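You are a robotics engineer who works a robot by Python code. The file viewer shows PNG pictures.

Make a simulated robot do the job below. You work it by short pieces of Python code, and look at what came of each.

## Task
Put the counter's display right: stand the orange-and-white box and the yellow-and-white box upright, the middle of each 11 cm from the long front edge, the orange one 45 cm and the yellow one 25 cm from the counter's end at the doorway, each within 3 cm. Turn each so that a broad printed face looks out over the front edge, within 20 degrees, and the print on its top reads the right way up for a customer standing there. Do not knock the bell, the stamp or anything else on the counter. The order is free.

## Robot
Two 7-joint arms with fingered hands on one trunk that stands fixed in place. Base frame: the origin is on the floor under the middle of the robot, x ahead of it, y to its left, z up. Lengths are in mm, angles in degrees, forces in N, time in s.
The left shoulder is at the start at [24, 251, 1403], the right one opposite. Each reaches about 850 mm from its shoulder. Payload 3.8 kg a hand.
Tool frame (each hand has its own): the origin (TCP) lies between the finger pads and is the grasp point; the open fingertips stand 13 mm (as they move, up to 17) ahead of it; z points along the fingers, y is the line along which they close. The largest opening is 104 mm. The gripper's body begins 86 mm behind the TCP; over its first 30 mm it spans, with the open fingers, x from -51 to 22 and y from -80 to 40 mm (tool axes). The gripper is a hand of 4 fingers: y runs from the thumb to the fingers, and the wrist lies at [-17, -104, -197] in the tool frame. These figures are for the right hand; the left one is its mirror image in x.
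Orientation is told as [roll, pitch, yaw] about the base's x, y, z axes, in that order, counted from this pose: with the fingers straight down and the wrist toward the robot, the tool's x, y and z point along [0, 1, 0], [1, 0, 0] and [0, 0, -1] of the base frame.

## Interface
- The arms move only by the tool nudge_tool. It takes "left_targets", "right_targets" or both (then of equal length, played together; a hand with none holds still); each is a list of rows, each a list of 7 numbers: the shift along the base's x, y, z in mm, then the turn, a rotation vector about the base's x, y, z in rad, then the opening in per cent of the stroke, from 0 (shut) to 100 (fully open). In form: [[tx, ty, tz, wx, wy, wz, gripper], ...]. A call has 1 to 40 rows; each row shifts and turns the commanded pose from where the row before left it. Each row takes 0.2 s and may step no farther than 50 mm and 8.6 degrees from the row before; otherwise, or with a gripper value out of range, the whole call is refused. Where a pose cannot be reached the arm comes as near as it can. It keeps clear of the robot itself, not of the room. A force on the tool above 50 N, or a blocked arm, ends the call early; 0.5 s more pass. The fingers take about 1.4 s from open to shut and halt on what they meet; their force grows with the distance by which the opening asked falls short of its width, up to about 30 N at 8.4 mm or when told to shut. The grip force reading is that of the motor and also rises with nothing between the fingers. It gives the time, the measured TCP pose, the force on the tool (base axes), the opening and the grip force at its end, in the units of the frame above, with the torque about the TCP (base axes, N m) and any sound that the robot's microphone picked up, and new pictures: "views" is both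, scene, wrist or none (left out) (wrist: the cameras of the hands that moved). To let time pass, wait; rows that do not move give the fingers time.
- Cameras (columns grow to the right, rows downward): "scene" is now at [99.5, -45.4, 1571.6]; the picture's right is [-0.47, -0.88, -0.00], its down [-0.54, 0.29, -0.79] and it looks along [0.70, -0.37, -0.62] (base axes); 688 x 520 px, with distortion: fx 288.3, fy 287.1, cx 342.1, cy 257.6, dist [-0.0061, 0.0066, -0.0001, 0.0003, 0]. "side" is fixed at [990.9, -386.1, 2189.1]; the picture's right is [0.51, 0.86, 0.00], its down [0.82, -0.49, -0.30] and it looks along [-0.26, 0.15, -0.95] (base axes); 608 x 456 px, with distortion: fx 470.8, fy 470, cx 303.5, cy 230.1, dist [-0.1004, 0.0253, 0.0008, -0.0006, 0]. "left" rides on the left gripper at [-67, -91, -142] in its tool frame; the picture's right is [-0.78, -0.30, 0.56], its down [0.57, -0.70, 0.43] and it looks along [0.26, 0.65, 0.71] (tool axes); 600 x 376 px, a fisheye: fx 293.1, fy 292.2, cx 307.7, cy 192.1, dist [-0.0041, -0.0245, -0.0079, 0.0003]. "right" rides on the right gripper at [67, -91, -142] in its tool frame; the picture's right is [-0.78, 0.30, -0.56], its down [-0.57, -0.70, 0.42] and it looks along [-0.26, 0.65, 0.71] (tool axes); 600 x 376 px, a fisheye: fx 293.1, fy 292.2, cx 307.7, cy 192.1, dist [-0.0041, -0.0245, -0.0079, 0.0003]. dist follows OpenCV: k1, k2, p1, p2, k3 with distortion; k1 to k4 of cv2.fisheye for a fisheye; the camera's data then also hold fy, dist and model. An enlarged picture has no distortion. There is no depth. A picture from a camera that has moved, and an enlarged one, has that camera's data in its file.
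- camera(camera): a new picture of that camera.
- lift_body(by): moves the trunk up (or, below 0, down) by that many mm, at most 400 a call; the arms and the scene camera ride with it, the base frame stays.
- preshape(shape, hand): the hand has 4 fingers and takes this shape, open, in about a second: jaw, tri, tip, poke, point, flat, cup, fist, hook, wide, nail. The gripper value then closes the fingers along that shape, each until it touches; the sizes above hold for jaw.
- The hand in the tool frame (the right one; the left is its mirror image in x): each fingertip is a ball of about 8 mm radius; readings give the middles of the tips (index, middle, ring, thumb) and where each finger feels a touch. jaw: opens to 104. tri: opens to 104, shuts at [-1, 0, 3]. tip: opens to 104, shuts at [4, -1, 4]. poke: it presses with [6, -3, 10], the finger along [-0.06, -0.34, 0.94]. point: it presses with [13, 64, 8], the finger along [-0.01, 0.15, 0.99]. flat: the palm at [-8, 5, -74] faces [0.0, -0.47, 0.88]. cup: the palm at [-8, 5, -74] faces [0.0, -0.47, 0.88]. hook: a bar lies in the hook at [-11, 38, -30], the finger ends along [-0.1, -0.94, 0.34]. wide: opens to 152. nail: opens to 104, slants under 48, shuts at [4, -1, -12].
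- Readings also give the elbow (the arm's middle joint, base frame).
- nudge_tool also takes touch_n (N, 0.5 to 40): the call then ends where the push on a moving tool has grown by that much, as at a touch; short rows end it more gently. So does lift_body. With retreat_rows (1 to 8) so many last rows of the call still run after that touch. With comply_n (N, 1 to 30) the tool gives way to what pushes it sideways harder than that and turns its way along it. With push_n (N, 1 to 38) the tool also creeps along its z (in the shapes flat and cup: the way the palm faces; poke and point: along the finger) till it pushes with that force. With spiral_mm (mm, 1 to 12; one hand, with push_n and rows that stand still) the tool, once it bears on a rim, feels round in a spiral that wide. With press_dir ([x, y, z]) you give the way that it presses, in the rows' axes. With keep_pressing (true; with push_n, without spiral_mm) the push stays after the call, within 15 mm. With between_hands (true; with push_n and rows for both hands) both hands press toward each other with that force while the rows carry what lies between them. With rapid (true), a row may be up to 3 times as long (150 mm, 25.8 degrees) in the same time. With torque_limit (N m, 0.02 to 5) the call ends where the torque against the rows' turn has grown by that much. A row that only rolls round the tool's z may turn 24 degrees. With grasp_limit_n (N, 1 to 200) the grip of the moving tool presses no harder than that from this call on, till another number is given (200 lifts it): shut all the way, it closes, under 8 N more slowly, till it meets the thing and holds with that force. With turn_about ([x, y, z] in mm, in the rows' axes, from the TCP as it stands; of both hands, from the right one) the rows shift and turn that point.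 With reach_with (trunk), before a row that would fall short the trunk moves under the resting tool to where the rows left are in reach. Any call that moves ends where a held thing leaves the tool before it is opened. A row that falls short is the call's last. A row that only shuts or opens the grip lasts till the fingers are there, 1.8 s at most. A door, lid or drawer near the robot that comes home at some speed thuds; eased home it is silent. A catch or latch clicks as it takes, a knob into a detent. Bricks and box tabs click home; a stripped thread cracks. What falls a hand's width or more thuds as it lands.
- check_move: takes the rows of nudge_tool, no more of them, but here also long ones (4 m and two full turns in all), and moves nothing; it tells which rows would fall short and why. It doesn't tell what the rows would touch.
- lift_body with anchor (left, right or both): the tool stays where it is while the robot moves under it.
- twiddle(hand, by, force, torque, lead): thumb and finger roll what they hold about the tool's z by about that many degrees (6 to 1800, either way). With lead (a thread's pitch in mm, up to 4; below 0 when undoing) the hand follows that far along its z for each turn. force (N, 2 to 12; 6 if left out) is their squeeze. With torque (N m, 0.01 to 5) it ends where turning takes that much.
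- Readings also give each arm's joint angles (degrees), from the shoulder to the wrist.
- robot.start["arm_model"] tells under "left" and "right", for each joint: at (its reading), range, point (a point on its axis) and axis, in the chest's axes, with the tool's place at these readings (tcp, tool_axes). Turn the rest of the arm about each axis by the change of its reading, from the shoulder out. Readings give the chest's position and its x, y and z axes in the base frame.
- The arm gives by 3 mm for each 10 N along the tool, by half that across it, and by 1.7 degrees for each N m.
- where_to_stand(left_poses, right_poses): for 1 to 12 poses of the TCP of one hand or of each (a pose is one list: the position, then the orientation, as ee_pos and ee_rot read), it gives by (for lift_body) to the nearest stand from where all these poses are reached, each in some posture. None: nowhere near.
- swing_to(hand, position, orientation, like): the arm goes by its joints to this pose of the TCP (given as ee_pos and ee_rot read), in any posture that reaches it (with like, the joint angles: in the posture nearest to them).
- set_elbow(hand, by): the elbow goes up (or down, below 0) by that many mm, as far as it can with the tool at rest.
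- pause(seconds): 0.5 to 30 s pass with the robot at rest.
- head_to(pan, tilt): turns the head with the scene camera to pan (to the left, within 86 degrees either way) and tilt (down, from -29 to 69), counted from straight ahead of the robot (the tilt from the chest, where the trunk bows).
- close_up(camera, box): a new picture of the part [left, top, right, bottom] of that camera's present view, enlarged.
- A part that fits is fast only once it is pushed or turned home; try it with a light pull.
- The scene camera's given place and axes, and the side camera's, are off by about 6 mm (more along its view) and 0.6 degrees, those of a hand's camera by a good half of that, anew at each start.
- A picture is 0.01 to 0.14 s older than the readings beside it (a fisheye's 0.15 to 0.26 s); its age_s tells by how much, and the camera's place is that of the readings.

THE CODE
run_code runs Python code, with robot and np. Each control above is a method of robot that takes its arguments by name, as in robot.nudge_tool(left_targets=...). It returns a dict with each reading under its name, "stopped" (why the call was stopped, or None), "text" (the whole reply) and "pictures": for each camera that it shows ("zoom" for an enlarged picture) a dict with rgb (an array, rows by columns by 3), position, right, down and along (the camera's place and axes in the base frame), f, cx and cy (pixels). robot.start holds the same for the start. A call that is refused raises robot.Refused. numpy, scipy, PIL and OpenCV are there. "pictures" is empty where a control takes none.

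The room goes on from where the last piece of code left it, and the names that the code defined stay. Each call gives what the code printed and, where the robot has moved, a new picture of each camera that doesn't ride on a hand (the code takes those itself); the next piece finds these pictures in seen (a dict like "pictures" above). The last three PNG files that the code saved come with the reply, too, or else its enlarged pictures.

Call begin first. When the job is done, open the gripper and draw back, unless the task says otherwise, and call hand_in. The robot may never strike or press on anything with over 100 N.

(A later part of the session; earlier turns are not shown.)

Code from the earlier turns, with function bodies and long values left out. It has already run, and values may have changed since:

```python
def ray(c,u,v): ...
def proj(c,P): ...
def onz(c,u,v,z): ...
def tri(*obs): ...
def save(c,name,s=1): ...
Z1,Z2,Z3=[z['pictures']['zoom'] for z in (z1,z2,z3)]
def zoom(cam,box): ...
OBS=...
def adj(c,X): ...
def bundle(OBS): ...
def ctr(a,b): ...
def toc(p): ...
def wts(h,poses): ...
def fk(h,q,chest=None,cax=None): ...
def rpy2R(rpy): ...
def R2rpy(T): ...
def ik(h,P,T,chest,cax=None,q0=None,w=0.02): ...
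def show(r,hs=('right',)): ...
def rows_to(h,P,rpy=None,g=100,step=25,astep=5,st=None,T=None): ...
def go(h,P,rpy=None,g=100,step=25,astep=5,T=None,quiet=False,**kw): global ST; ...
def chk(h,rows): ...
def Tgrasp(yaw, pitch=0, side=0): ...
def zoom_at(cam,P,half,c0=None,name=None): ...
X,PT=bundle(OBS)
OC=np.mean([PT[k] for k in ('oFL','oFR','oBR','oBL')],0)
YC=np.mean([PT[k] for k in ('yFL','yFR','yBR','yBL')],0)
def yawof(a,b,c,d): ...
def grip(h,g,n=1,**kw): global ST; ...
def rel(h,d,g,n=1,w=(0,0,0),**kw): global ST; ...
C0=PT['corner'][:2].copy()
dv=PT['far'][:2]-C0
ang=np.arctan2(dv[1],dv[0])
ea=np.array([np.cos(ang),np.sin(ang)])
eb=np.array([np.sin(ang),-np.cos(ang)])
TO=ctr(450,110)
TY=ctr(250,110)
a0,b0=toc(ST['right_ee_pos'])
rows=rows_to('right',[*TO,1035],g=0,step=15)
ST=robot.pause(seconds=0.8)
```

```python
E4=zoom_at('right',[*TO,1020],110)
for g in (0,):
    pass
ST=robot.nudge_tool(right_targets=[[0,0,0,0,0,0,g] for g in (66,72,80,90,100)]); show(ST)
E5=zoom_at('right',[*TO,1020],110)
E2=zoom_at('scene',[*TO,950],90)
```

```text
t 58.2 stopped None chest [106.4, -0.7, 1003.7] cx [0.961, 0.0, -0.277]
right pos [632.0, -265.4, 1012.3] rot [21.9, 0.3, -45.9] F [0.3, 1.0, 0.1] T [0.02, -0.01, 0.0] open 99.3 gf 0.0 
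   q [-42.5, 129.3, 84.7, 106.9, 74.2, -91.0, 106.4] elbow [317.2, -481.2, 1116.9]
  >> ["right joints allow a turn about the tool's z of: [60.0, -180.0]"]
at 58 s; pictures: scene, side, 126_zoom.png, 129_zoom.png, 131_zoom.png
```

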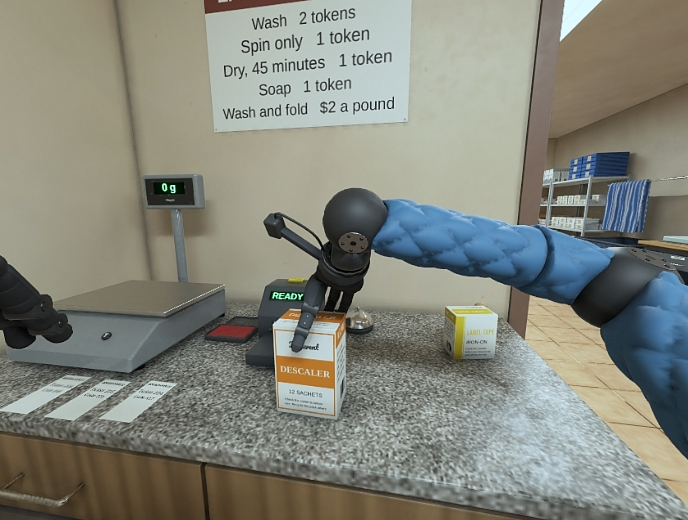

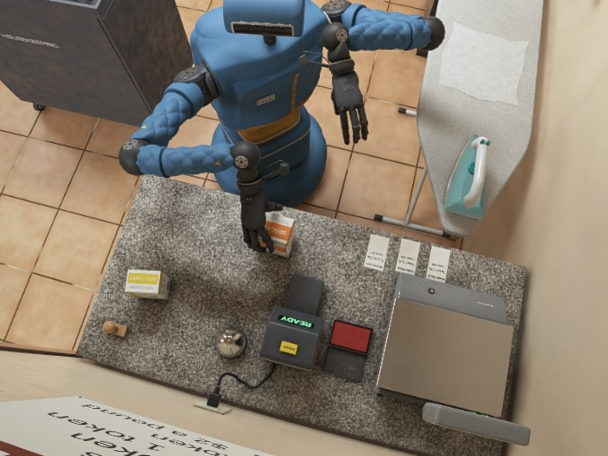

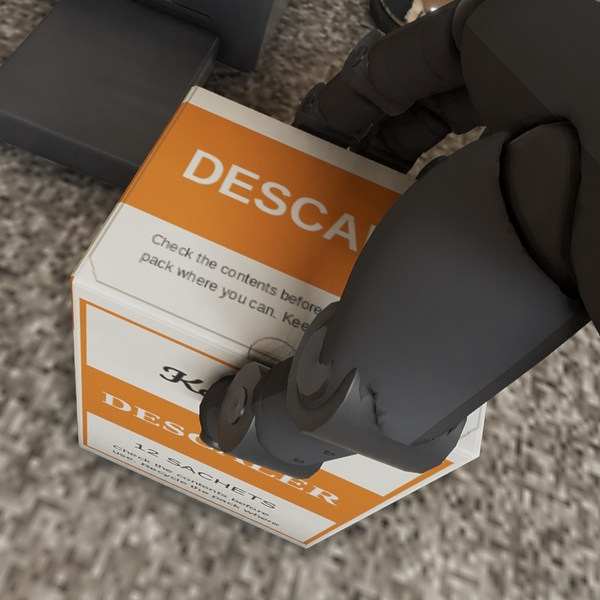

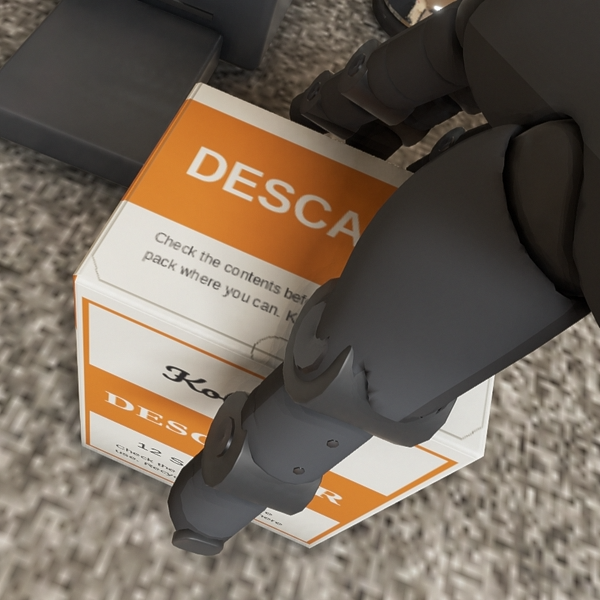

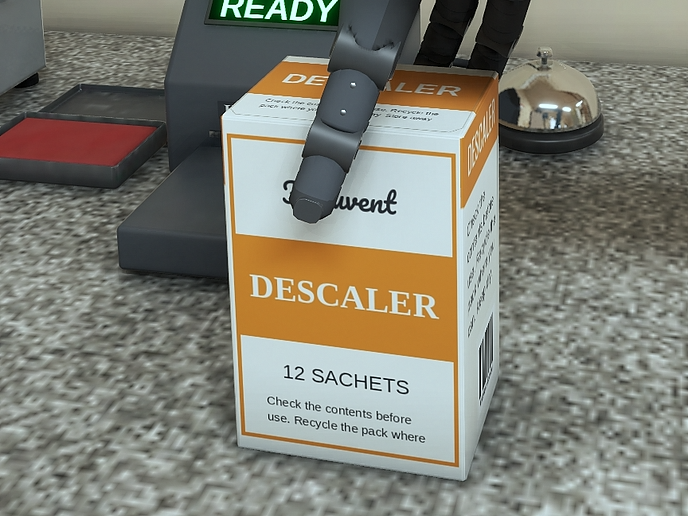

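```python
rel('right',[0,0,80],100,n=8)
ch=np.array(ST['chest position']); cax=ST['chest axes']
print('yellow centre',YC,toc(YC))
for side in (0,10,20):
    T=Tgrasp(-33.3,0,side)
    print(side,wts('right',[[YC[0],YC[1],950,*R2rpy(T)],[YC[0],YC[1],1030,*R2rpy(T)]]))
    q,e=ik('right',np.array([YC[0],YC[1],950]),T,ch,cax,ST['right_joint angles']); print('   ',q,round(e,1),fk('right',q,ch,cax)[2][3])
M=ctr(220,130)
q=np.array(ST['right_joint angles'])
for seq in (range(-45,150,15),range(-45,-240,-15)):
    q=np.array(ST['right_joint angles'])
    for yaw in seq:
        q,e=ik('right',np.array([*TY,970]),Tgrasp(yaw),ch,cax,q); pts=fk('right',q,ch,cax)[2]
        print(yaw,q,round(e,1),pts[3],pts[5])
```

```text
t 60.3 stopped None chest [105.7, -0.5, 1005.8] cx [0.961, 0.0, -0.276]
right pos [634.3, -264.9, 1093.0] rot [21.6, 0.4, -45.9] F [0.1, 0.2, -0.5] T [0.0, -0.01, 0.01] open 99.6 gf 0.0 
   q [-36.6, 134.2, 88.1, 95.8, 79.6, -96.3, 98.5] elbow [317.2, -458.4, 1155.3]
  >> ["right joints allow a turn about the tool's z of: [30.0, -160.0]"]
yellow centre [ 575.9 -628.9  983.4] [153.7 328.8]
0 by: 0.0
    [-43.5 100.5  79.5  80.5  72.1 -79.1  32.5] 0.0 [ 200.1 -560.6 1042.3]
10 by: 0.0
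    [-44.6  97.4  81.6  78.9  79.3 -74.4  32.1] 0.0 [ 185.8 -564.9 1033.4]
20 by: 0.0
    [-45.5  94.5  82.2  77.1  87.5 -69.3  31.1] 0.0 [ 172.1 -568.  1025.1]
-45 [ -37.2  105.2   82.4  124.8   75.7 -108.5   85.9] 0.0 [ 214.9 -552.3 1067.2] [ 404.8 -343.6 1166.5]
-30 [ -36.8  100.4   83.5  125.5   77.  -100.1   69.8] 0.0 [ 193.4 -560.7 1052.5] [ 391.7 -367.9 1166.5]
-15 [-36.8  96.3  84.3 124.3  80.9 -92.1  52.9] 0.0 [ 175.5 -566.1 1039.4] [ 385.3 -394.8 1166.5]
0 [-37.   93.6  84.6 121.3  87.3 -85.4  35.1] 0.0 [ 163.6 -568.8 1030.2] [ 386.1 -422.4 1166.5]
15 [-37.6  92.5  84.5 116.9  95.6 -81.1  16.6] 0.0 [ 159.1 -569.7 1026.1] [ 394.  -448.9 1166.5]
30 [-38.7  93.1  84.2 111.5 105.  -79.6  -2.1] 0.0 [ 162.1 -569.3 1027.1] [ 408.5 -472.4 1166.5]
45 [-40.2  95.1  83.9 105.3 114.3 -81.1 -20.2] 0.0 [ 172.3 -567.4 1032.2] [ 428.6 -491.4 1166.5]
60 [-42.3  98.3  83.9  98.8 122.4 -85.2 -37. ] 0.0 [ 188.4 -563.6 1039.8] [ 452.9 -504.5 1166.5]
75 [-44.5 102.4  84.1  92.3 128.7 -91.3 -52.4] 0.0 [ 209.  -557.4 1048.2] [ 479.8 -510.9 1166.4]
90 [-46.7 106.9  84.5  86.2 133.  -98.7 -66.3] 0.0 [ 232.  -548.7 1056.1] [ 507.4 -510.1 1166.4]
105 [ -48.7  111.6   84.9   80.9  135.4 -106.6  -79.1] 0.0 [ 255.5 -537.7 1062.8] [ 533.9 -502.2 1166.4]
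120 [ -42.5  116.8   73.7   76.8  139.3 -112.   -94.4] 0.0 [ 271.9 -523.9 1084.6] [ 557.4 -487.7 1166.4]
135 [ -27.   126.5   44.3   74.3  148.5 -112.  -117.3] 0.0 [ 279.6 -495.7 1140.5] [ 576.3 -467.6 1166.4]
-45 [ -37.2  105.2   82.4  124.8   75.7 -108.5   85.9] 0.0 [ 214.9 -552.3 1067.2] [ 404.8 -343.6 1166.5]
-60 [ -26.9  111.3   68.3  122.4   79.3 -112.   102.3] 0.0 [ 227.4 -539.1 1099.9] [ 423.8 -323.5 1166.5]
-75 [ -18.   119.1   54.3  118.4   86.6 -112.   117.7] 0.0 [ 235.7 -518.8 1140.4] [ 447.3 -309.  1166.5]
-90 [ -14.9  126.3   46.3  113.1   94.7 -112.   131. ] 0.0 [ 246.7 -495.8 1170.8] [ 473.8 -301.1 1166.5]
-105 [ -14.2  132.6   40.5  107.1  103.3 -112.   142.3] 0.0 [ 258.5 -473.  1192.1] [ 501.4 -300.3 1166.5]
-120 [ -14.5  137.8   35.5  100.7  112.2 -112.   152.2] 0.0 [ 270.  -452.3 1206.2] [ 528.3 -306.7 1166.5]
-135 [ -15.2  142.2   30.4   94.1  121.3 -112.   161.2] 0.0 [ 280.6 -434.5 1215. ] [ 552.6 -319.8 1166.5]
-150 [ -15.9  144.    26.2   88.4  129.7 -112.   169. ] 5.8 [ 286.3 -427.6 1216.6] [ 569.4 -344.1 1167.5]
-165 [ -16.   144.    20.    81.4  138.  -112.   169. ] 33.1 [ 286.9 -429.9 1214.2] [ 580.5 -393.1 1170.4]
-180 [ -16.4  144.    12.8   75.2  147.3 -112.   169. ] 60.5 [ 288.1 -432.8 1210.7] [ 583.9 -443.9 1167.1]
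-195 [ -17.   144.     4.5   70.2  157.9 -112.   169. ] 87.4 [ 289.7 -436.3 1206.4] [ 578.9 -495.  1157.6]
-210 [ -17.7  144.    -0.    67.5  161.  -112.   169. ] 117.1 [ 291.3 -438.1 1203.2] [ 574.2 -521.2 1152.2]
-225 [ -18.1  144.    -2.7   65.7  161.  -112.   169. ] 155.2 [ 292.1 -439.3 1201.5] [ 570.3 -537.2 1150.9]
at 60 s; pictures: scene, side
```

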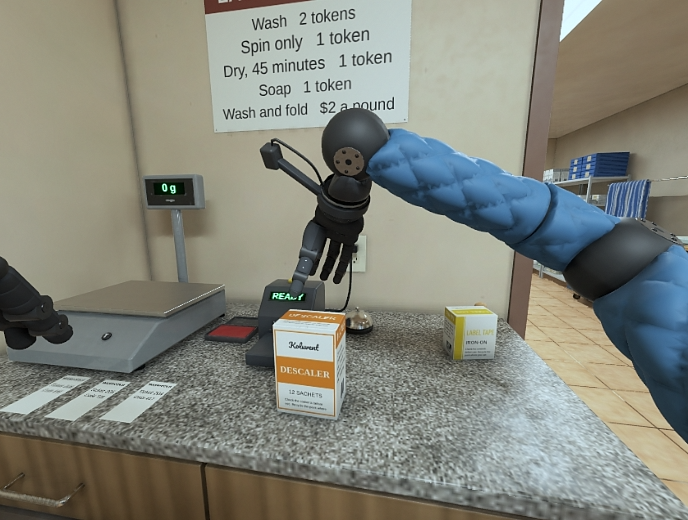

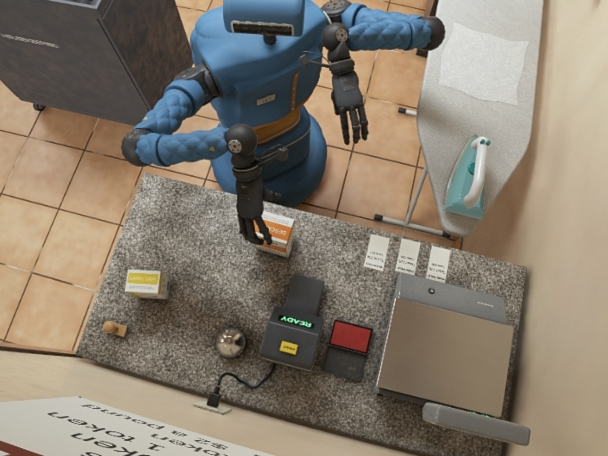

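```python
print('stamp knob',tri((adj(Z2,X),408,148),(adj(Z3,X),90,236)))
print('stamp base',[onz(adj(Z3,X),u,v,900) for u,v in [(82,219),(140,233),(132,261),(76,247)]])
TGy=Tgrasp(-33.3)
rows=rows_to('right',[*ctr(250,230),1100],T=Tgrasp(-40,0,8),step=25)
chk('right',rows)
go('right',[*ctr(280,200),1100],T=Tgrasp(-40,0,8),step=25)
go('right',[YC[0],YC[1],1040],T=TGy,step=20)
rows=[[0,0,-30,0,0,0,100]]*3+[[0,0,30,0,0,0,100]]
d=(TY-YC[:2])/8
rows+=[[*map(float,d),0,0,0,0,100]]*8+[[0,0,0,0,0,float(np.radians(168/21)),100]]*21+[[0,0,-30,0,0,0,100]]+[[0,0,30,0,0,0,100]]*3
chk('right',rows)
D4=zoom_at('right',[YC[0],YC[1],960],100)
D5=zoom_at('scene',[YC[0],YC[1],960],70)
```

```text
stamp knob (array([ 628.8, -767.3,  947.4]), [0.1, 0.1])
stamp base [array([ 595., -782.,  900.]), array([ 638.1, -736.9,  900. ]), array([ 659.5, -755.4,  900. ]), array([ 617.8, -798.5,  900. ])]
CHECK every row is in reach
right fingertips at the last pose, as now bent (base frame): [[625.0, -518.0, 1097.0], [613.0, -537.0, 1094.0], [598.0, -556.0, 1095.0], [528.0, -453.0, 1099.0]]
t 62.5 stopped None chest [108.3, -1.1, 1002.3] cx [0.96, 0.0, -0.28]
right pos [572.1, -449.6, 1102.1] rot [8.2, -0.1, -39.6] F [0.0, -0.3, 0.2] T [-0.01, 0.0, -0.01] open 99.6 gf 0.0 
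   q [-28.7, 116.7, 85.0, 90.6, 79.3, -102.4, 62.0] elbow [246.2, -527.4, 1117.7]
  >> ["right joints allow a turn about the tool's z of: [70.0, -120.0]"]
t 65.0 stopped None chest [104.4, -0.5, 1010.1] cx [0.962, 0.0, -0.271]
right pos [578.1, -627.0, 1036.9] rot [0.1, 0.0, -33.6] F [-0.5, 0.0, -1.1] T [0.0, 0.01, -0.03] open 99.6 gf 0.1 
   q [-37.8, 108.2, 84.8, 70.8, 72.2, -89.1, 27.1] elbow [224.1, -551.3, 1081.1]
  >> ["right joints allow a turn about the tool's z of: [90.0, -60.0]"]
CHECK every row is in reach
right fingertips at the last pose, as now bent (base frame): [[444.0, -373.0, 1034.0], [459.0, -355.0, 1034.0], [475.0, -337.0, 1038.0], [534.0, -447.0, 1037.0]]
at 65 s; pictures: scene, side, 143_zoom.png, 145_zoom.png
```

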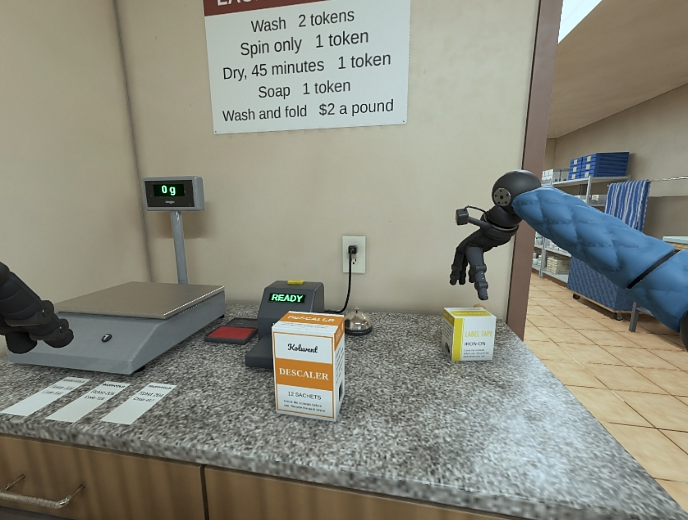

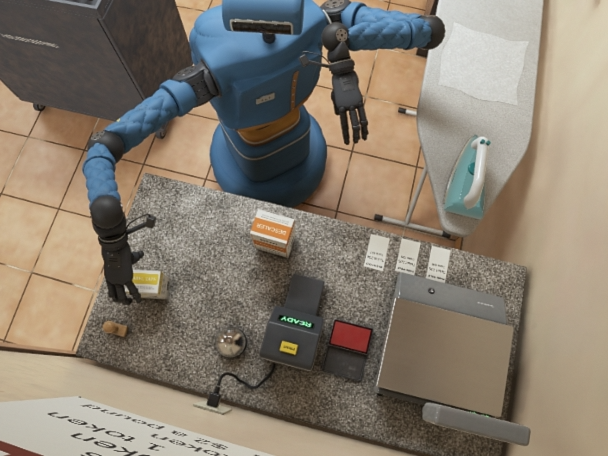

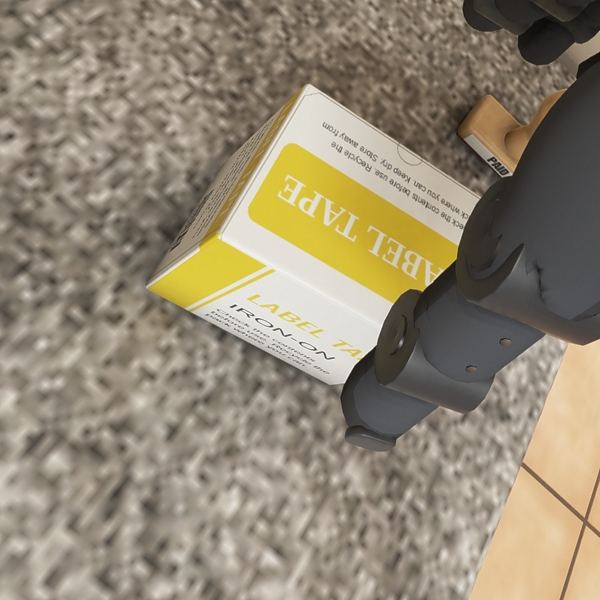

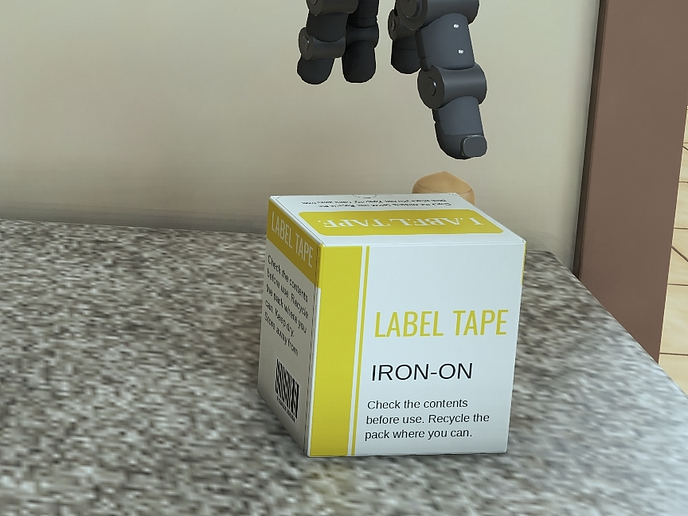

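```python
OBS['yFL']+=[(D4,218,236),(D5,320,246)];OBS['yBL']+=[(D4,309,84),(D5,270,196)];OBS['yFR']+=[(D5,525,241)]
OBS['ybFL']+=[(D4,147,287),(D5,309,457)];OBS['ybFR']+=[(D5,507,452)]
X,PT=bundle(OBS)
for k in PT: print(k,PT[k],[ (o[0]['name'],round(float(np.linalg.norm(np.cross(PT[k]-ray(adj(o[0],X),*o[1:])[0],ray(adj(o[0],X),*o[1:])[1]))),1)) for o in OBS[k]])
YC=np.mean([PT[k] for k in ('yFL','yFR','yBR','yBL')],0); yy=yawof('yFL','yFR','yBL','yBR'); print(YC,yy)
TGy=Tgrasp(yy)
go('right',[YC[0],YC[1],1015],T=TGy,g=90,step=10)
go('right',[YC[0],YC[1],YC[2]-36],T=TGy,g=90,step=8,touch_n=4)
E1=zoom_at('right',[YC[0],YC[1],960],110)
E2=zoom_at('scene',[YC[0],YC[1],960],70)
E3=zoom_at('side',[YC[0],YC[1],960],55)
```

```text
cost 29.150765497090354 {'scene': [-9.48, -0.95, 11.64, 0.12, -0.1, 0.65], 'side': [2.87, -0.06, -1.76, -0.16, -0.06, 0.0], 'left': [-1.01, -2.14, 5.93, 0.18, -0.17, -0.24], 'right': [0.44, -1.02, -6.32, -0.03, -0.34, -0.2]}
oFL [ 797.1 -376.5 1035.4] [('scene', 0.6), ('right', 0.6), ('left', 1.4), ('side', 0.9), ('right', 0.7), ('scene', 1.2)]
oFR [ 726.9 -445.7 1032.8] [('scene', 0.8), ('right', 0.1), ('left', 0.9), ('side', 0.7), ('right', 1.0), ('scene', 0.7)]
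oBR [ 774.4 -494.3 1034.4] [('scene', 0.4), ('right', 0.1), ('left', 0.6), ('side', 0.4), ('scene', 0.2)]
oBL [ 846.8 -425.  1033.8] [('scene', 0.8), ('right', 0.6), ('left', 0.5), ('side', 1.2), ('right', 1.1), ('scene', 1.4)]
obFL [ 796.1 -375.1  887.5] [('scene', 0.3), ('right', 0.7), ('left', 0.5), ('right', 0.2)]
obFR [ 727.1 -445.1  886. ] [('scene', 0.6), ('right', 0.7), ('left', 1.0), ('right', 1.5)]
corner [ 235.  -503.3  881.6] [('scene', 0.4), ('side', 0.1), ('right', 0.5)]
yFL [ 575.9 -575.9  982.9] [('scene', 1.0), ('side', 0.4), ('scene', 0.0), ('right', 0.8), ('scene', 0.3)]
yFR [ 526.5 -650.3  982.8] [('scene', 0.6), ('side', 0.3), ('scene', 0.4), ('scene', 0.3)]
yBR [ 576.5 -682.5  983.3] [('scene', 0.4), ('side', 0.9), ('scene', 0.7)]
yBL [ 625.  -608.6  983.3] [('scene', 0.4), ('side', 0.6), ('scene', 0.1), ('right', 0.2), ('scene', 0.6)]
far [1071.3  324.1  892.2] [('scene', 0.9), ('side', 0.9)]
ybFL [ 576.2 -577.   883.7] [('scene', 0.1), ('scene', 0.5), ('right', 0.2), ('scene', 0.7)]
ybFR [ 526.9 -651.4  883.9] [('scene', 0.3), ('scene', 0.5), ('scene', 0.2)]
[ 576.  -629.3  983.1] -33.40406004160876
t 66.2 stopped None chest [104.4, -0.6, 1010.1] cx [0.962, 0.0, -0.271]
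right pos [575.3, -630.1, 1014.6] rot [0.0, 0.0, -33.6] F [0.2, 0.5, -0.8] T [0.03, 0.0, 0.0] open 94.1 gf 0.0 
   q [-39.0, 105.5, 83.5, 74.2, 72.3, -86.9, 28.6] elbow [215.4, -553.8, 1067.6]
  >> ["right joints allow a turn about the tool's z of: [90.0, -60.0]"]
t 69.4 stopped None chest [104.4, -0.6, 1010.1] cx [0.962, 0.0, -0.271]
right pos [577.1, -630.9, 947.8] rot [-0.1, 0.1, -33.1] F [-1.1, 0.0, -0.1] T [0.02, -0.02, -0.03] open 94.1 gf 0.0 
   q [-43.3, 100.1, 78.9, 81.2, 72.1, -78.8, 32.7] elbow [197.2, -563.3, 1044.4]
  >> ["right joints allow a turn about the tool's z of: [100.0, -70.0]"]
at 69 s; pictures: scene, side, 150_zoom.png, 152_zoom.png, 154_zoom.png
```

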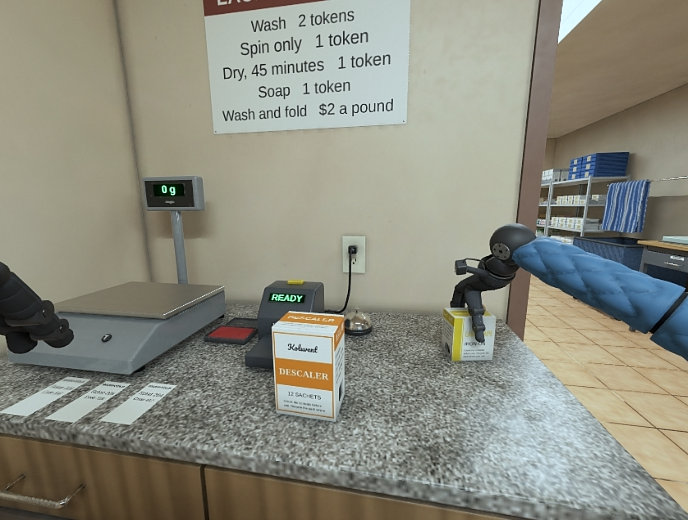

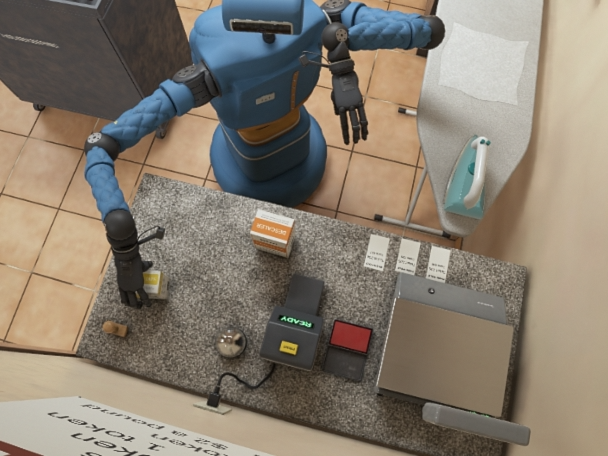

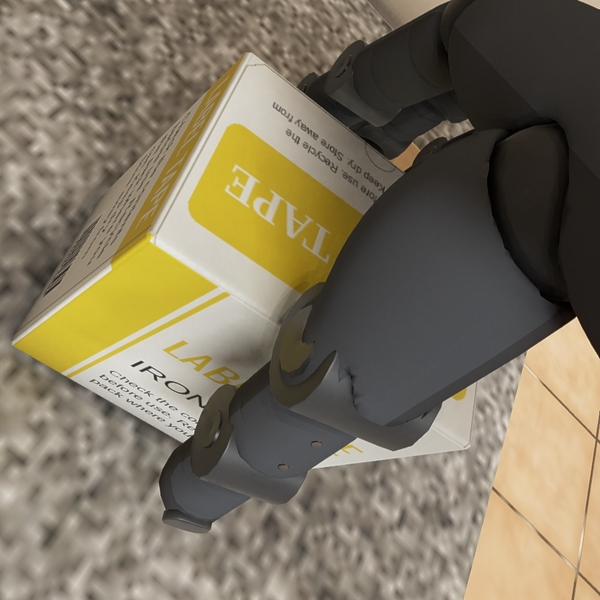

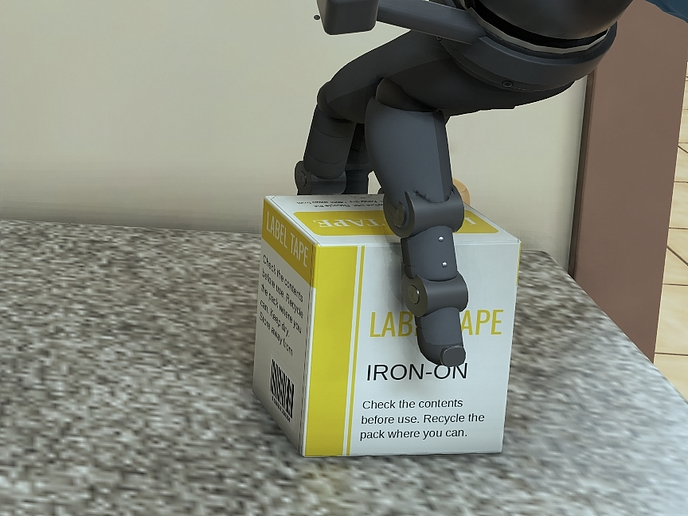

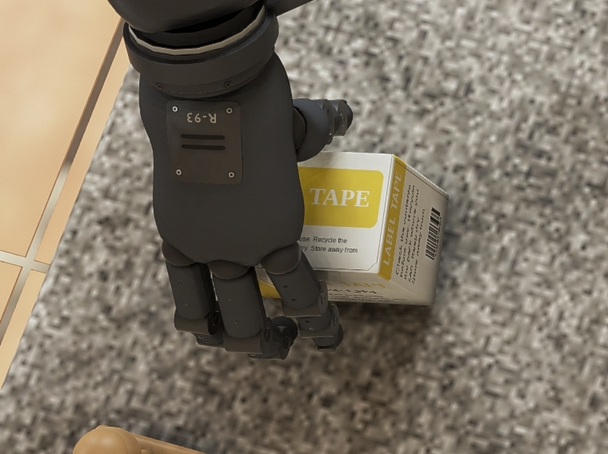

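```python
e=adj(E1,X); T=rpy2R(ST['right_ee_rot']); p=np.array(ST['right_ee_pos'])
loc={}
for n,uv in [('FL',(150,233)),('BL',(248,52)),('FR',(470,447))]:
    P=onz(e,*uv,983.1); loc[n]=T.T@(P-p); print(n,P,loc[n])
dy=(loc['FL'][1]+loc['BL'][1])/2; print(dy)
rel('right',T@np.array([3,np.clip(dy,-4,4),0]),72)
grip('right',0,grasp_limit_n=6)
grip('right',0,n=2,grasp_limit_n=13)
GZ=ST['right_ee_pos'][2]
rel('right',[*(-4*eb),22],0,n=5)
ST=robot.pause(seconds=0.8); show(ST)
E1=zoom_at('right',[YC[0],YC[1],980],110)
E2=zoom_at('scene',[YC[0],YC[1],960],70)
```

```text
FL [ 576.  -577.1  983.1] [ 44.4 -30.3 -35.3]
BL [ 624.1 -608.6  983.1] [ 44.3  27.2 -35.4]
FR [ 527.  -651.   983.1] [-44.3 -31.1 -35.2]
-1.5828018619877255
t 70.1 stopped None chest [104.4, -0.6, 1010.1] cx [0.962, 0.0, -0.271]
right pos [577.1, -627.0, 948.9] rot [-0.1, 0.1, -32.9] F [0.4, 0.3, 0.0] T [0.03, -0.01, 0.02] open 79.9 gf 2.7 
   q [-43.3, 100.1, 78.7, 82.0, 72.0, -79.0, 33.4] elbow [197.2, -563.3, 1044.4]
  >> ["right joints allow a turn about the tool's z of: [100.0, -70.0]"]
t 71.6 stopped None chest [104.4, -0.6, 1010.1] cx [0.962, 0.0, -0.271]
right pos [576.6, -626.9, 948.9] rot [0.0, 0.1, -33.1] F [0.4, -0.7, 0.6] T [0.0, 0.02, 0.0] open 57.8 gf 5.8 
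   q [-43.2, 100.0, 78.7, 82.1, 72.0, -79.1, 33.5] elbow [196.1, -562.0, 1044.2]
  >> ["right joints allow a turn about the tool's z of: [100.0, -70.0]", 'right_touch: [[9.6, 26.9, 4.5], [-11.7, 27.6, 4.8], -, [-0.3, -32.5, 2.9]]']
   tips [[10.8, 35.2, 4.0], [-11.2, 34.2, 3.9], [-32.3, 34.4, -0.1], [0.3, -40.5, 3.4]]
t 72.2 stopped None chest [104.4, -0.6, 1010.1] cx [0.962, 0.0, -0.271]
right pos [576.6, -626.9, 948.9] rot [0.0, 0.0, -33.1] F [0.2, -1.0, -0.3] T [0.02, 0.03, 0.01] open 53.6 gf 12.7 
   q [-43.2, 100.0, 78.7, 82.1, 72.0, -79.0, 33.5] elbow [196.1, -562.0, 1044.2]
  >> ["right joints allow a turn about the tool's z of: [100.0, -70.0]", 'right_touch: [[10.2, 27.8, 4.5], [-11.4, 27.2, 3.9], [-31.9, 26.7, 0.7], [-0.3, -32.1, 3.3]]']
   tips [[9.8, 32.6, 3.3], [-11.1, 33.1, 4.5], [-31.9, 33.2, -0.6], [0.9, -38.2, 2.7]]
t 73.5 stopped None chest [104.4, -0.6, 1010.1] cx [0.962, 0.0, -0.271]
right pos [573.8, -624.1, 968.7] rot [0.1, 0.0, -33.1] F [0.2, 0.2, -1.4] T [0.03, -0.01, 0.02] open 52.7 gf 12.8 
   q [-40.7, 101.2, 79.3, 81.4, 72.3, -82.0, 32.8] elbow [197.9, -561.2, 1052.1]
  >> ["right joints allow a turn about the tool's z of: [100.0, -70.0]", 'right_touch: [[9.9, 28.3, 3.9], [-10.8, 26.9, 3.1], [-31.8, 27.1, 0.0], [-0.3, -31.8, 2.7]]']
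t 74.3 stopped None chest [104.5, -0.7, 1010.0] cx [0.962, 0.0, -0.271]
right pos [573.9, -624.2, 968.4] rot [0.0, 0.0, -33.1] F [0.2, -0.3, -0.6] T [-0.01, -0.01, -0.02] open 52.7 gf 13.4 
   q [-40.8, 101.2, 79.3, 81.4, 72.3, -82.0, 32.8] elbow [197.9, -561.2, 1052.1]
  >> ['right_touch: [[10.1, 27.4, 4.0], [-10.9, 27.1, 3.6], [-32.7, 27.2, -0.2], [0.2, -32.5, 2.7]]']
at 74 s; pictures: scene, side, 162_zoom.png, 164_zoom.png
```

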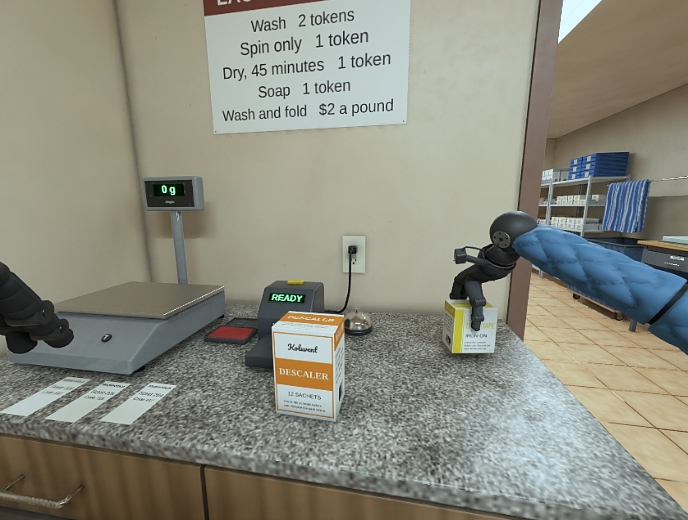

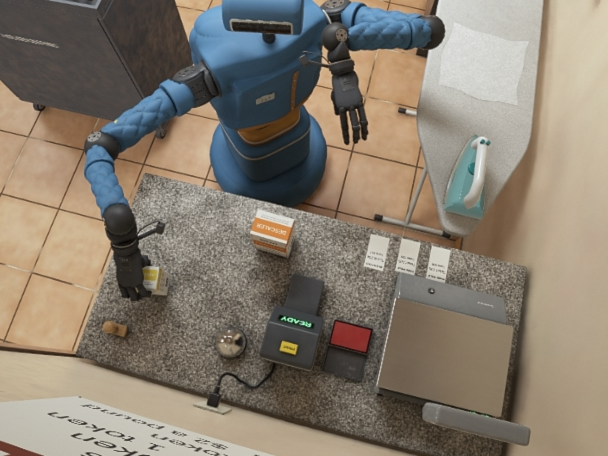

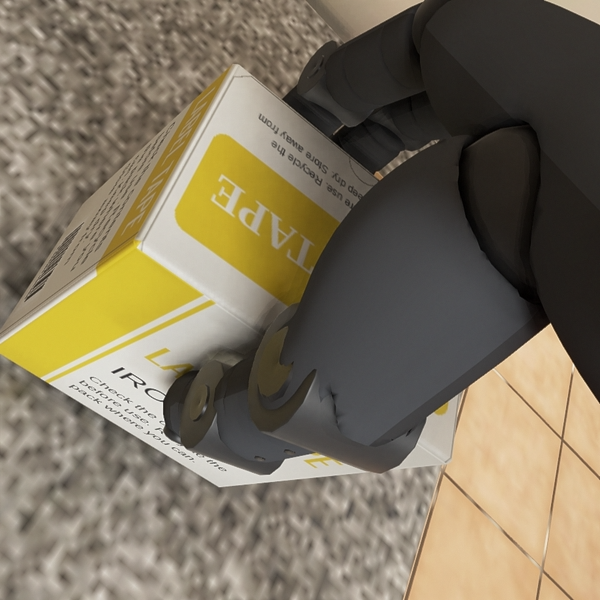

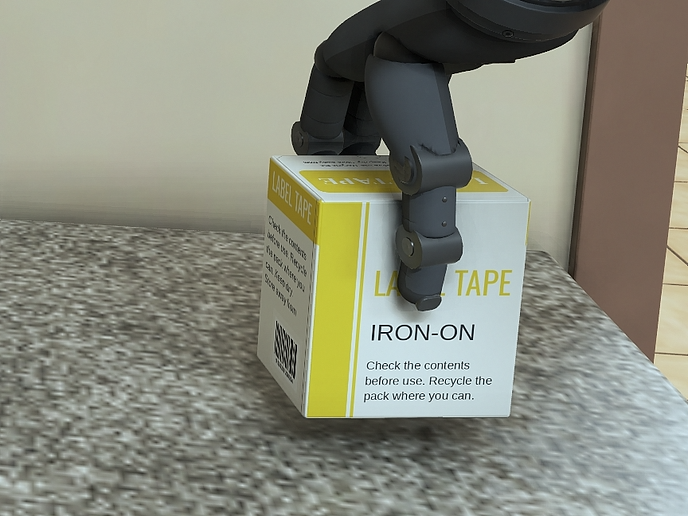

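```python
M=ctr(215,140)
go('right',[*M,982],g=0,step=15)
rows=[[0,0,0,0,0,float(np.radians(4)),0]]*21
chk('right',rows+[[0,0,0,0,0,float(np.radians(6)),0]]*14)
ST=robot.nudge_tool(right_targets=rows); show(ST)
```

```text
t 77.4 stopped None chest [106.0, -0.9, 1007.3] cx [0.962, 0.0, -0.274]
right pos [486.9, -451.2, 983.7] rot [0.0, 0.0, -33.1] F [0.4, -0.8, -1.2] T [0.03, -0.03, 0.01] open 52.7 gf 12.6 
   q [-31.5, 97.0, 80.9, 121.2, 76.4, -102.1, 63.9] elbow [175.3, -567.8, 1044.4]
  >> ["right joints allow a turn about the tool's z of: [130.0, -200.0]", 'right_touch: [[10.1, 28.0, 3.9], [-11.1, 26.8, 3.6], [-31.8, 27.1, -0.5], [0.5, -32.1, 3.3]]']
CHECK every row is in reach
right fingertips at the last pose, as now bent (base frame): [[456.0, -433.0, 979.0], [471.0, -419.0, 979.0], [486.0, -404.0, 984.0], [513.0, -477.0, 980.0]]
t 81.9 stopped None chest [106.2, -1.0, 1007.3] cx [0.962, 0.0, -0.275]
right pos [487.1, -449.3, 985.1] rot [0.0, -0.1, 50.9] F [-0.2, 0.2, -0.4] T [0.01, -0.01, 0.03] open 52.0 gf 13.0 
   q [-30.0, 95.3, 75.0, 96.0, 119.4, -87.7, -33.1] elbow [165.5, -566.5, 1040.4]
  >> ["right joints allow a turn about the tool's z of: [210.0, -60.0]", 'right_touch: [[10.1, 27.0, 3.7], [-11.2, 27.4, 3.7], [-32.8, 27.2, 0.0], [-0.3, -32.4, 2.6]]']
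at 82 s; pictures: scene, side
```

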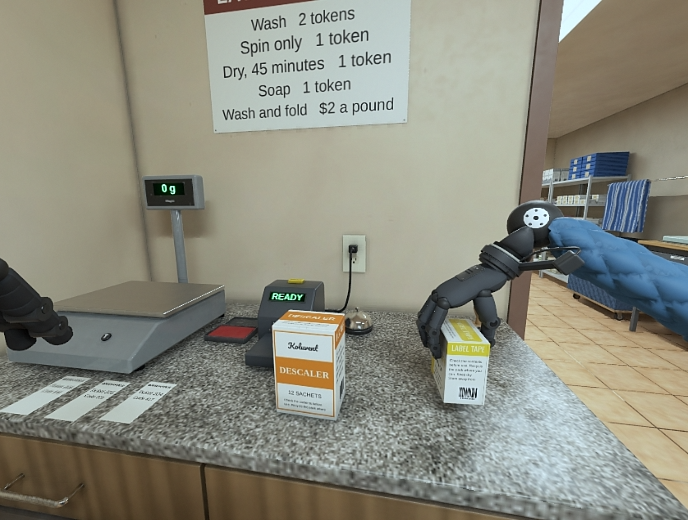

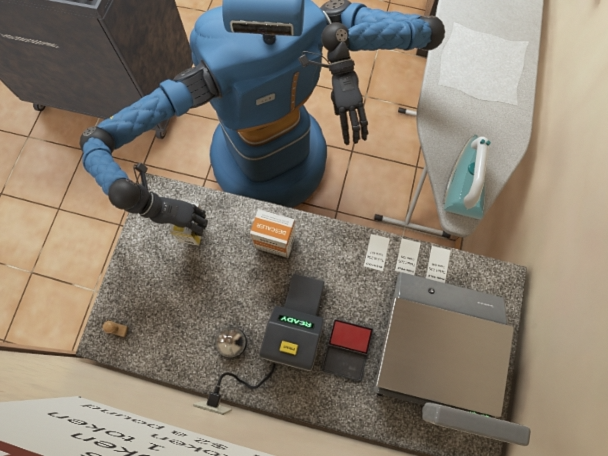

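```python
rows=[[0,0,0,0,0,float(np.radians(4)),0]]*10
ST=robot.nudge_tool(right_targets=rows); show(ST)
yawT=np.degrees(ang)+90+0.3
rows=rows_to('right',[*ctr(240,118),975],[0,0,yawT],g=0,step=10,astep=4); t=chk('right',rows+[[0,0,-10,0,0,0,0]]*3)
if 'every row' in t and ST['stopped'] is None:
    ST=robot.nudge_tool(right_targets=rows); show(ST)
```

```text
t 84.3 stopped None chest [106.4, -1.0, 1007.2] cx [0.962, 0.0, -0.275]
right pos [486.4, -449.2, 982.4] rot [-0.1, -0.1, 91.0] F [-0.2, 0.4, 0.0] T [0.0, -0.01, 0.0] open 52.0 gf 13.2 
   q [-35.4, 107.2, 72.0, 78.7, 135.4, -103.8, -73.7] elbow [222.5, -548.0, 1072.3]
  >> ["right joints allow a turn about the tool's z of: [250.0, -80.0]", 'right_touch: [[10.9, 27.4, 4.1], [-11.2, 27.1, 4.4], [-32.3, 25.6, -0.8], [-0.5, -32.1, 3.0]]']
CHECK every row is in reach
right fingertips at the last pose, as now bent (base frame): [[459.0, -403.0, 942.0], [473.0, -388.0, 942.0], [489.0, -374.0, 946.0], [516.0, -446.0, 943.0]]
t 87.0 stopped None chest [104.7, 0.0, 1007.5] cx [0.962, 0.0, -0.273]
right pos [488.7, -420.6, 974.1] rot [-0.4, 0.1, 134.7] F [-0.2, 0.4, -0.8] T [0.0, 0.01, 0.03] open 52.1 gf 13.4 
   q [-29.1, 123.8, 50.0, 73.6, 145.4, -114.9, -115.5] elbow [272.4, -507.1, 1131.6]
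  >> ["right joints allow a turn about the tool's z of: [290.0, -40.0]", 'right_touch: [[10.6, 28.4, 4.1], [-10.6, 27.5, 4.6], [-32.3, 25.7, -0.3], [0.0, -31.8, 3.9]]']
at 87 s; pictures: scene, side
```

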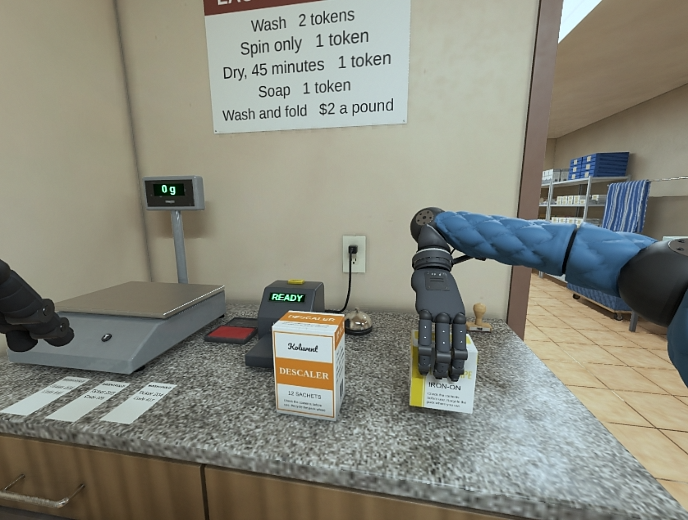

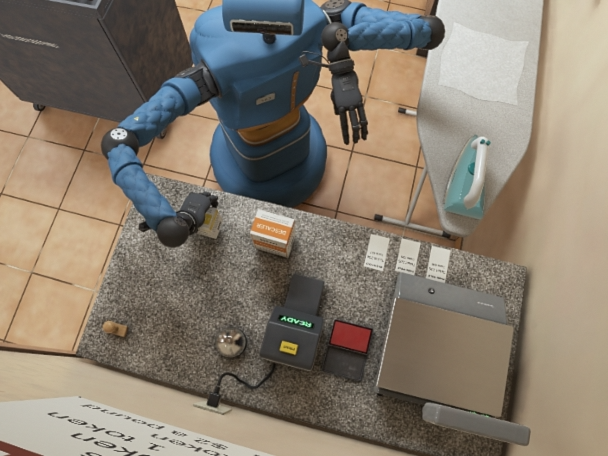

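```python
T=rpy2R(ST['right_ee_rot'])
tp=TY-(T@np.array([-3,-2,0]))[:2]
p=np.array(ST['right_ee_pos'])
rel('right',[tp[0]-p[0],tp[1]-p[1],960-p[2]],0,n=4)
ST=robot.nudge_tool(right_targets=[[0,0,-1.2,0,0,0,0]]*14,touch_n=2.5); show(ST)
ST=robot.pause(seconds=0.8); show(ST)
E2=zoom_at('scene',[*TY,930],90)
```

```text
t 88.3 stopped None chest [105.0, 0.0, 1007.4] cx [0.962, 0.0, -0.273]
right pos [486.8, -406.0, 960.7] rot [-0.2, 0.2, 134.6] F [-0.8, 0.7, 0.0] T [-0.02, 0.04, 0.0] open 52.1 gf 12.2 
   q [-29.5, 123.1, 49.9, 77.7, 145.6, -111.5, -113.7] elbow [273.3, -507.8, 1130.8]
  >> ["right joints allow a turn about the tool's z of: [280.0, -50.0]", 'right_touch: [[9.8, 28.0, 3.9], [-10.2, 27.4, 4.3], [-31.9, 25.6, -0.3], [0.2, -31.8, 2.8]]']
t 91.6 stopped stopped in row 14 (right hand): the force on the tool changed by as much as was asked; the commanded pose now lies on the row's line, as far along as the tool got chest [105.0, 0.1, 1007.3] cx [0.962, 0.0, -0.273]
right pos [487.0, -405.4, 947.8] rot [-0.2, 0.1, 134.6] F [-0.9, 0.1, 0.1] T [-0.02, 0.03, 0.01] open 52.1 gf 12.8 
   q [-30.6, 122.5, 49.5, 78.9, 144.9, -109.9, -114.3] elbow [274.9, -511.5, 1124.4]
  >> ["right joints allow a turn about the tool's z of: [280.0, -60.0]", "stopped in row 14 (right hand): the force on the tool changed by as much as was asked; the commanded pose now lies on the row's line, as far along as the tool got", 'right_touch: [[10.3, 26.8, 3.9], [-11.0, 27.0, 3.5], [-31.6, 25.5, 0.5], [-0.2, -31.6, 3.0]]']
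t 92.4 stopped None chest [105.0, 0.0, 1007.4] cx [0.962, 0.0, -0.273]
right pos [487.0, -405.6, 947.8] rot [-0.2, 0.2, 134.6] F [-0.8, -1.0, 0.2] T [0.01, 0.05, 0.0] open 52.1 gf 13.1 
   q [-30.6, 122.4, 49.5, 78.9, 144.8, -109.9, -114.3] elbow [274.9, -511.5, 1124.4]
  >> ['right_touch: [[9.7, 27.1, 3.5], [-11.5, 27.8, 3.8], [-31.7, 27.0, 0.0], [0.0, -32.9, 3.6]]']
at 92 s; pictures: scene, side, 178_zoom.png
```

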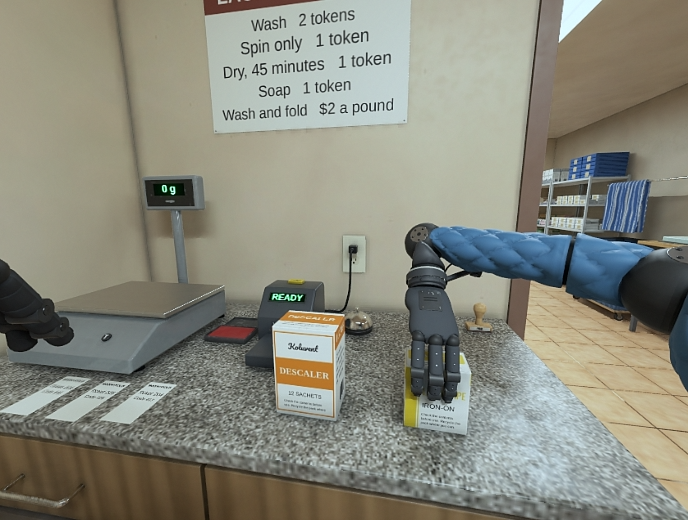

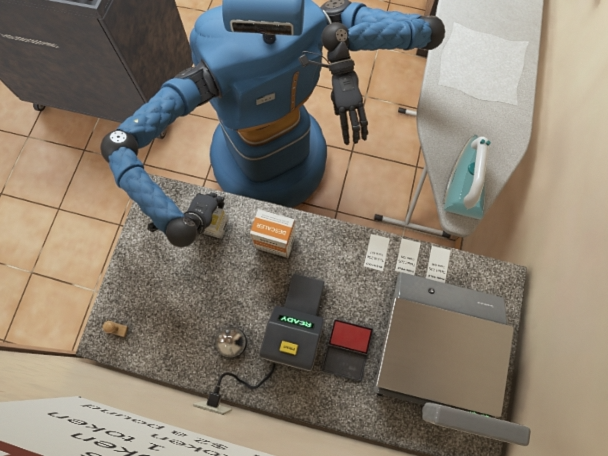

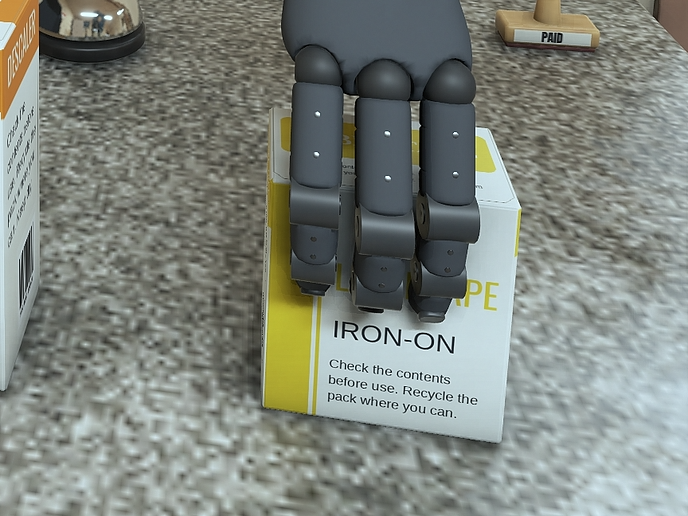

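```python
ST=robot.nudge_tool(right_targets=[[0,0,0,0,0,0,g] for g in (58,70,100,100)]); show(ST)
rows=[[0,0,10,0,0,0,100]]*8
t=chk('right',rows)
if 'every row' in t and ST['right_opening']>90:
    ST=robot.nudge_tool(right_targets=rows); show(ST)
```

```text
t 99.0 stopped None chest [105.0, 0.1, 1007.4] cx [0.962, 0.0, -0.273]
right pos [486.7, -404.7, 946.2] rot [-0.3, 0.2, 134.6] F [-0.1, 0.1, -0.4] T [0.01, -0.03, -0.01] open 96.0 gf 0.1 
   q [-30.5, 122.3, 49.5, 79.1, 144.7, -109.8, -114.2] elbow [274.9, -511.5, 1124.4]
  >> ["right joints allow a turn about the tool's z of: [280.0, -60.0]"]
CHECK every row is in reach
right fingertips at the last pose, as now bent (base frame): [[437.0, -371.0, 1024.0], [453.0, -355.0, 1023.0], [470.0, -337.0, 1027.0], [530.0, -447.0, 1026.0]]
t 101.2 stopped None chest [105.9, -1.7, 1005.0] cx [0.961, 0.0, -0.276]
right pos [486.8, -404.8, 1027.3] rot [-0.3, 0.2, 134.6] F [-0.3, -0.5, 0.4] T [-0.01, 0.01, 0.01] open 96.0 gf 0.1 
   q [-15.7, 135.6, 28.7, 69.5, 159.5, -115.0, -122.8] elbow [270.5, -467.9, 1194.1]
  >> ["right joints allow a turn about the tool's z of: [260.0, 0.0]"]
at 101 s; pictures: scene, side
```

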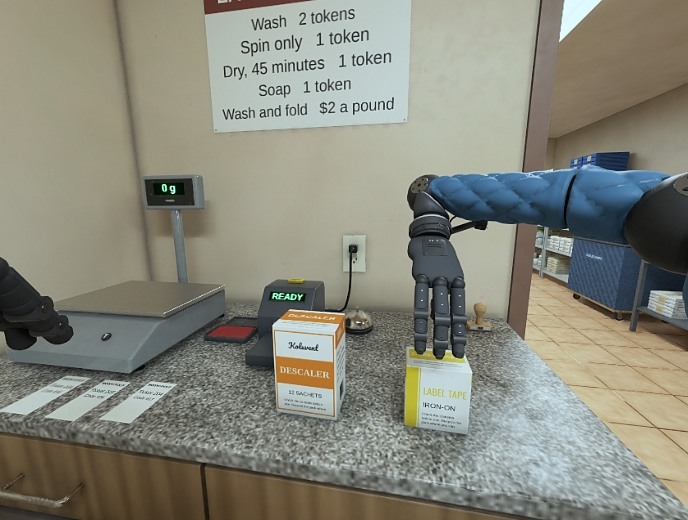

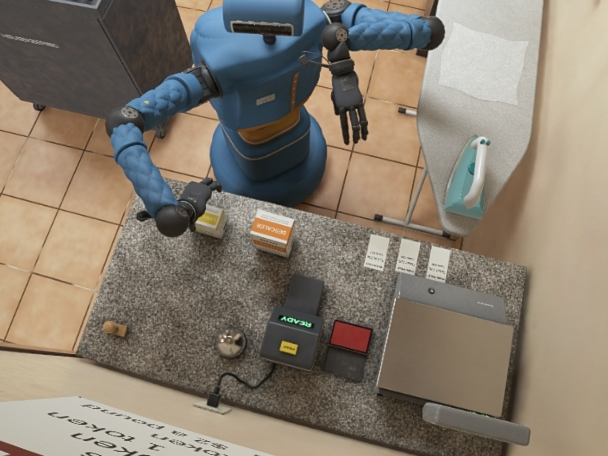

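```python
ST=robot.lift_body(by=160); show(ST,('left','right'))
rows=[[0,0,0,0,0,float(np.radians(-6)),100]]*22
t=chk('right',rows)
if 'every row' in t and ST['right_ee_pos'][2]>1120:
    ST=robot.nudge_tool(right_targets=rows); show(ST)
    rows=rows_to('right',[380,-620,1170],[0,0,-10]); t=chk('right',rows)
    if 'every row' in t: ST=robot.nudge_tool(right_targets=rows); show(ST)
ST=robot.head_to(pan=-40,tilt=30)
```

```text
t 105.8 stopped None chest [48.9, -1.8, 1168.4] cx [0.993, 0.0, -0.119]
left pos [504.3, 29.8, 1249.8] rot [0.0, -20.1, -14.7] F [-0.6, 0.1, 0.2] T [-0.01, 0.02, 0.0] open 103.7 gf 0.1 
   q [121.0, 26.8, -72.0, 111.7, -113.2, 89.9, -110.3] elbow [335.9, 370.5, 1299.2]
right pos [444.5, -403.4, 1226.9] rot [-4.8, 4.6, 134.5] F [-0.4, -0.2, 0.5] T [0.01, -0.01, -0.03] open 96.0 gf 0.1 
   q [-21.2, 141.0, 23.1, 63.9, 163.7, -114.8, -128.6] elbow [208.5, -444.6, 1382.4]
  >> ['the right hand was carried 43.0 mm aside']
CHECK every row is in reach
right fingertips at the last pose, as now bent (base frame): [[500.0, -390.0, 1221.0], [502.0, -413.0, 1222.0], [504.0, -436.0, 1227.0], [383.0, -407.0, 1233.0]]
t 110.8 stopped None chest [46.5, -1.0, 1167.2] cx [0.993, 0.0, -0.117]
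right pos [442.8, -404.5, 1230.7] rot [-4.9, 4.6, 2.3] F [-0.6, 0.5, -0.1] T [0.02, 0.02, 0.02] open 96.0 gf 0.1 
   q [13.6, 133.3, 11.2, 105.1, 122.6, -64.3, 17.2] elbow [64.0, -478.5, 1393.8]
  >> ["right joints allow a turn about the tool's z of: [100.0, -110.0]"]
CHECK every row is in reach
right fingertips at the last pose, as now bent (base frame): [[440.0, -618.0, 1165.0], [436.0, -641.0, 1164.0], [433.0, -665.0, 1168.0], [320.0, -610.0, 1168.0]]
t 113.5 stopped None chest [47.1, -1.6, 1168.5] cx [0.993, 0.0, -0.117]
right pos [379.2, -621.7, 1169.5] rot [0.5, 0.2, -9.7] F [-0.4, -0.5, -0.3] T [0.01, 0.0, 0.01] open 96.0 gf 0.0 
   q [47.9, 117.3, -28.6, 93.2, 112.3, -66.9, -0.4] elbow [-9.5, -544.1, 1284.2]
  >> ["right joints allow a turn about the tool's z of: [170.0, -90.0]"]
at 115 s; pictures: scene, side
```

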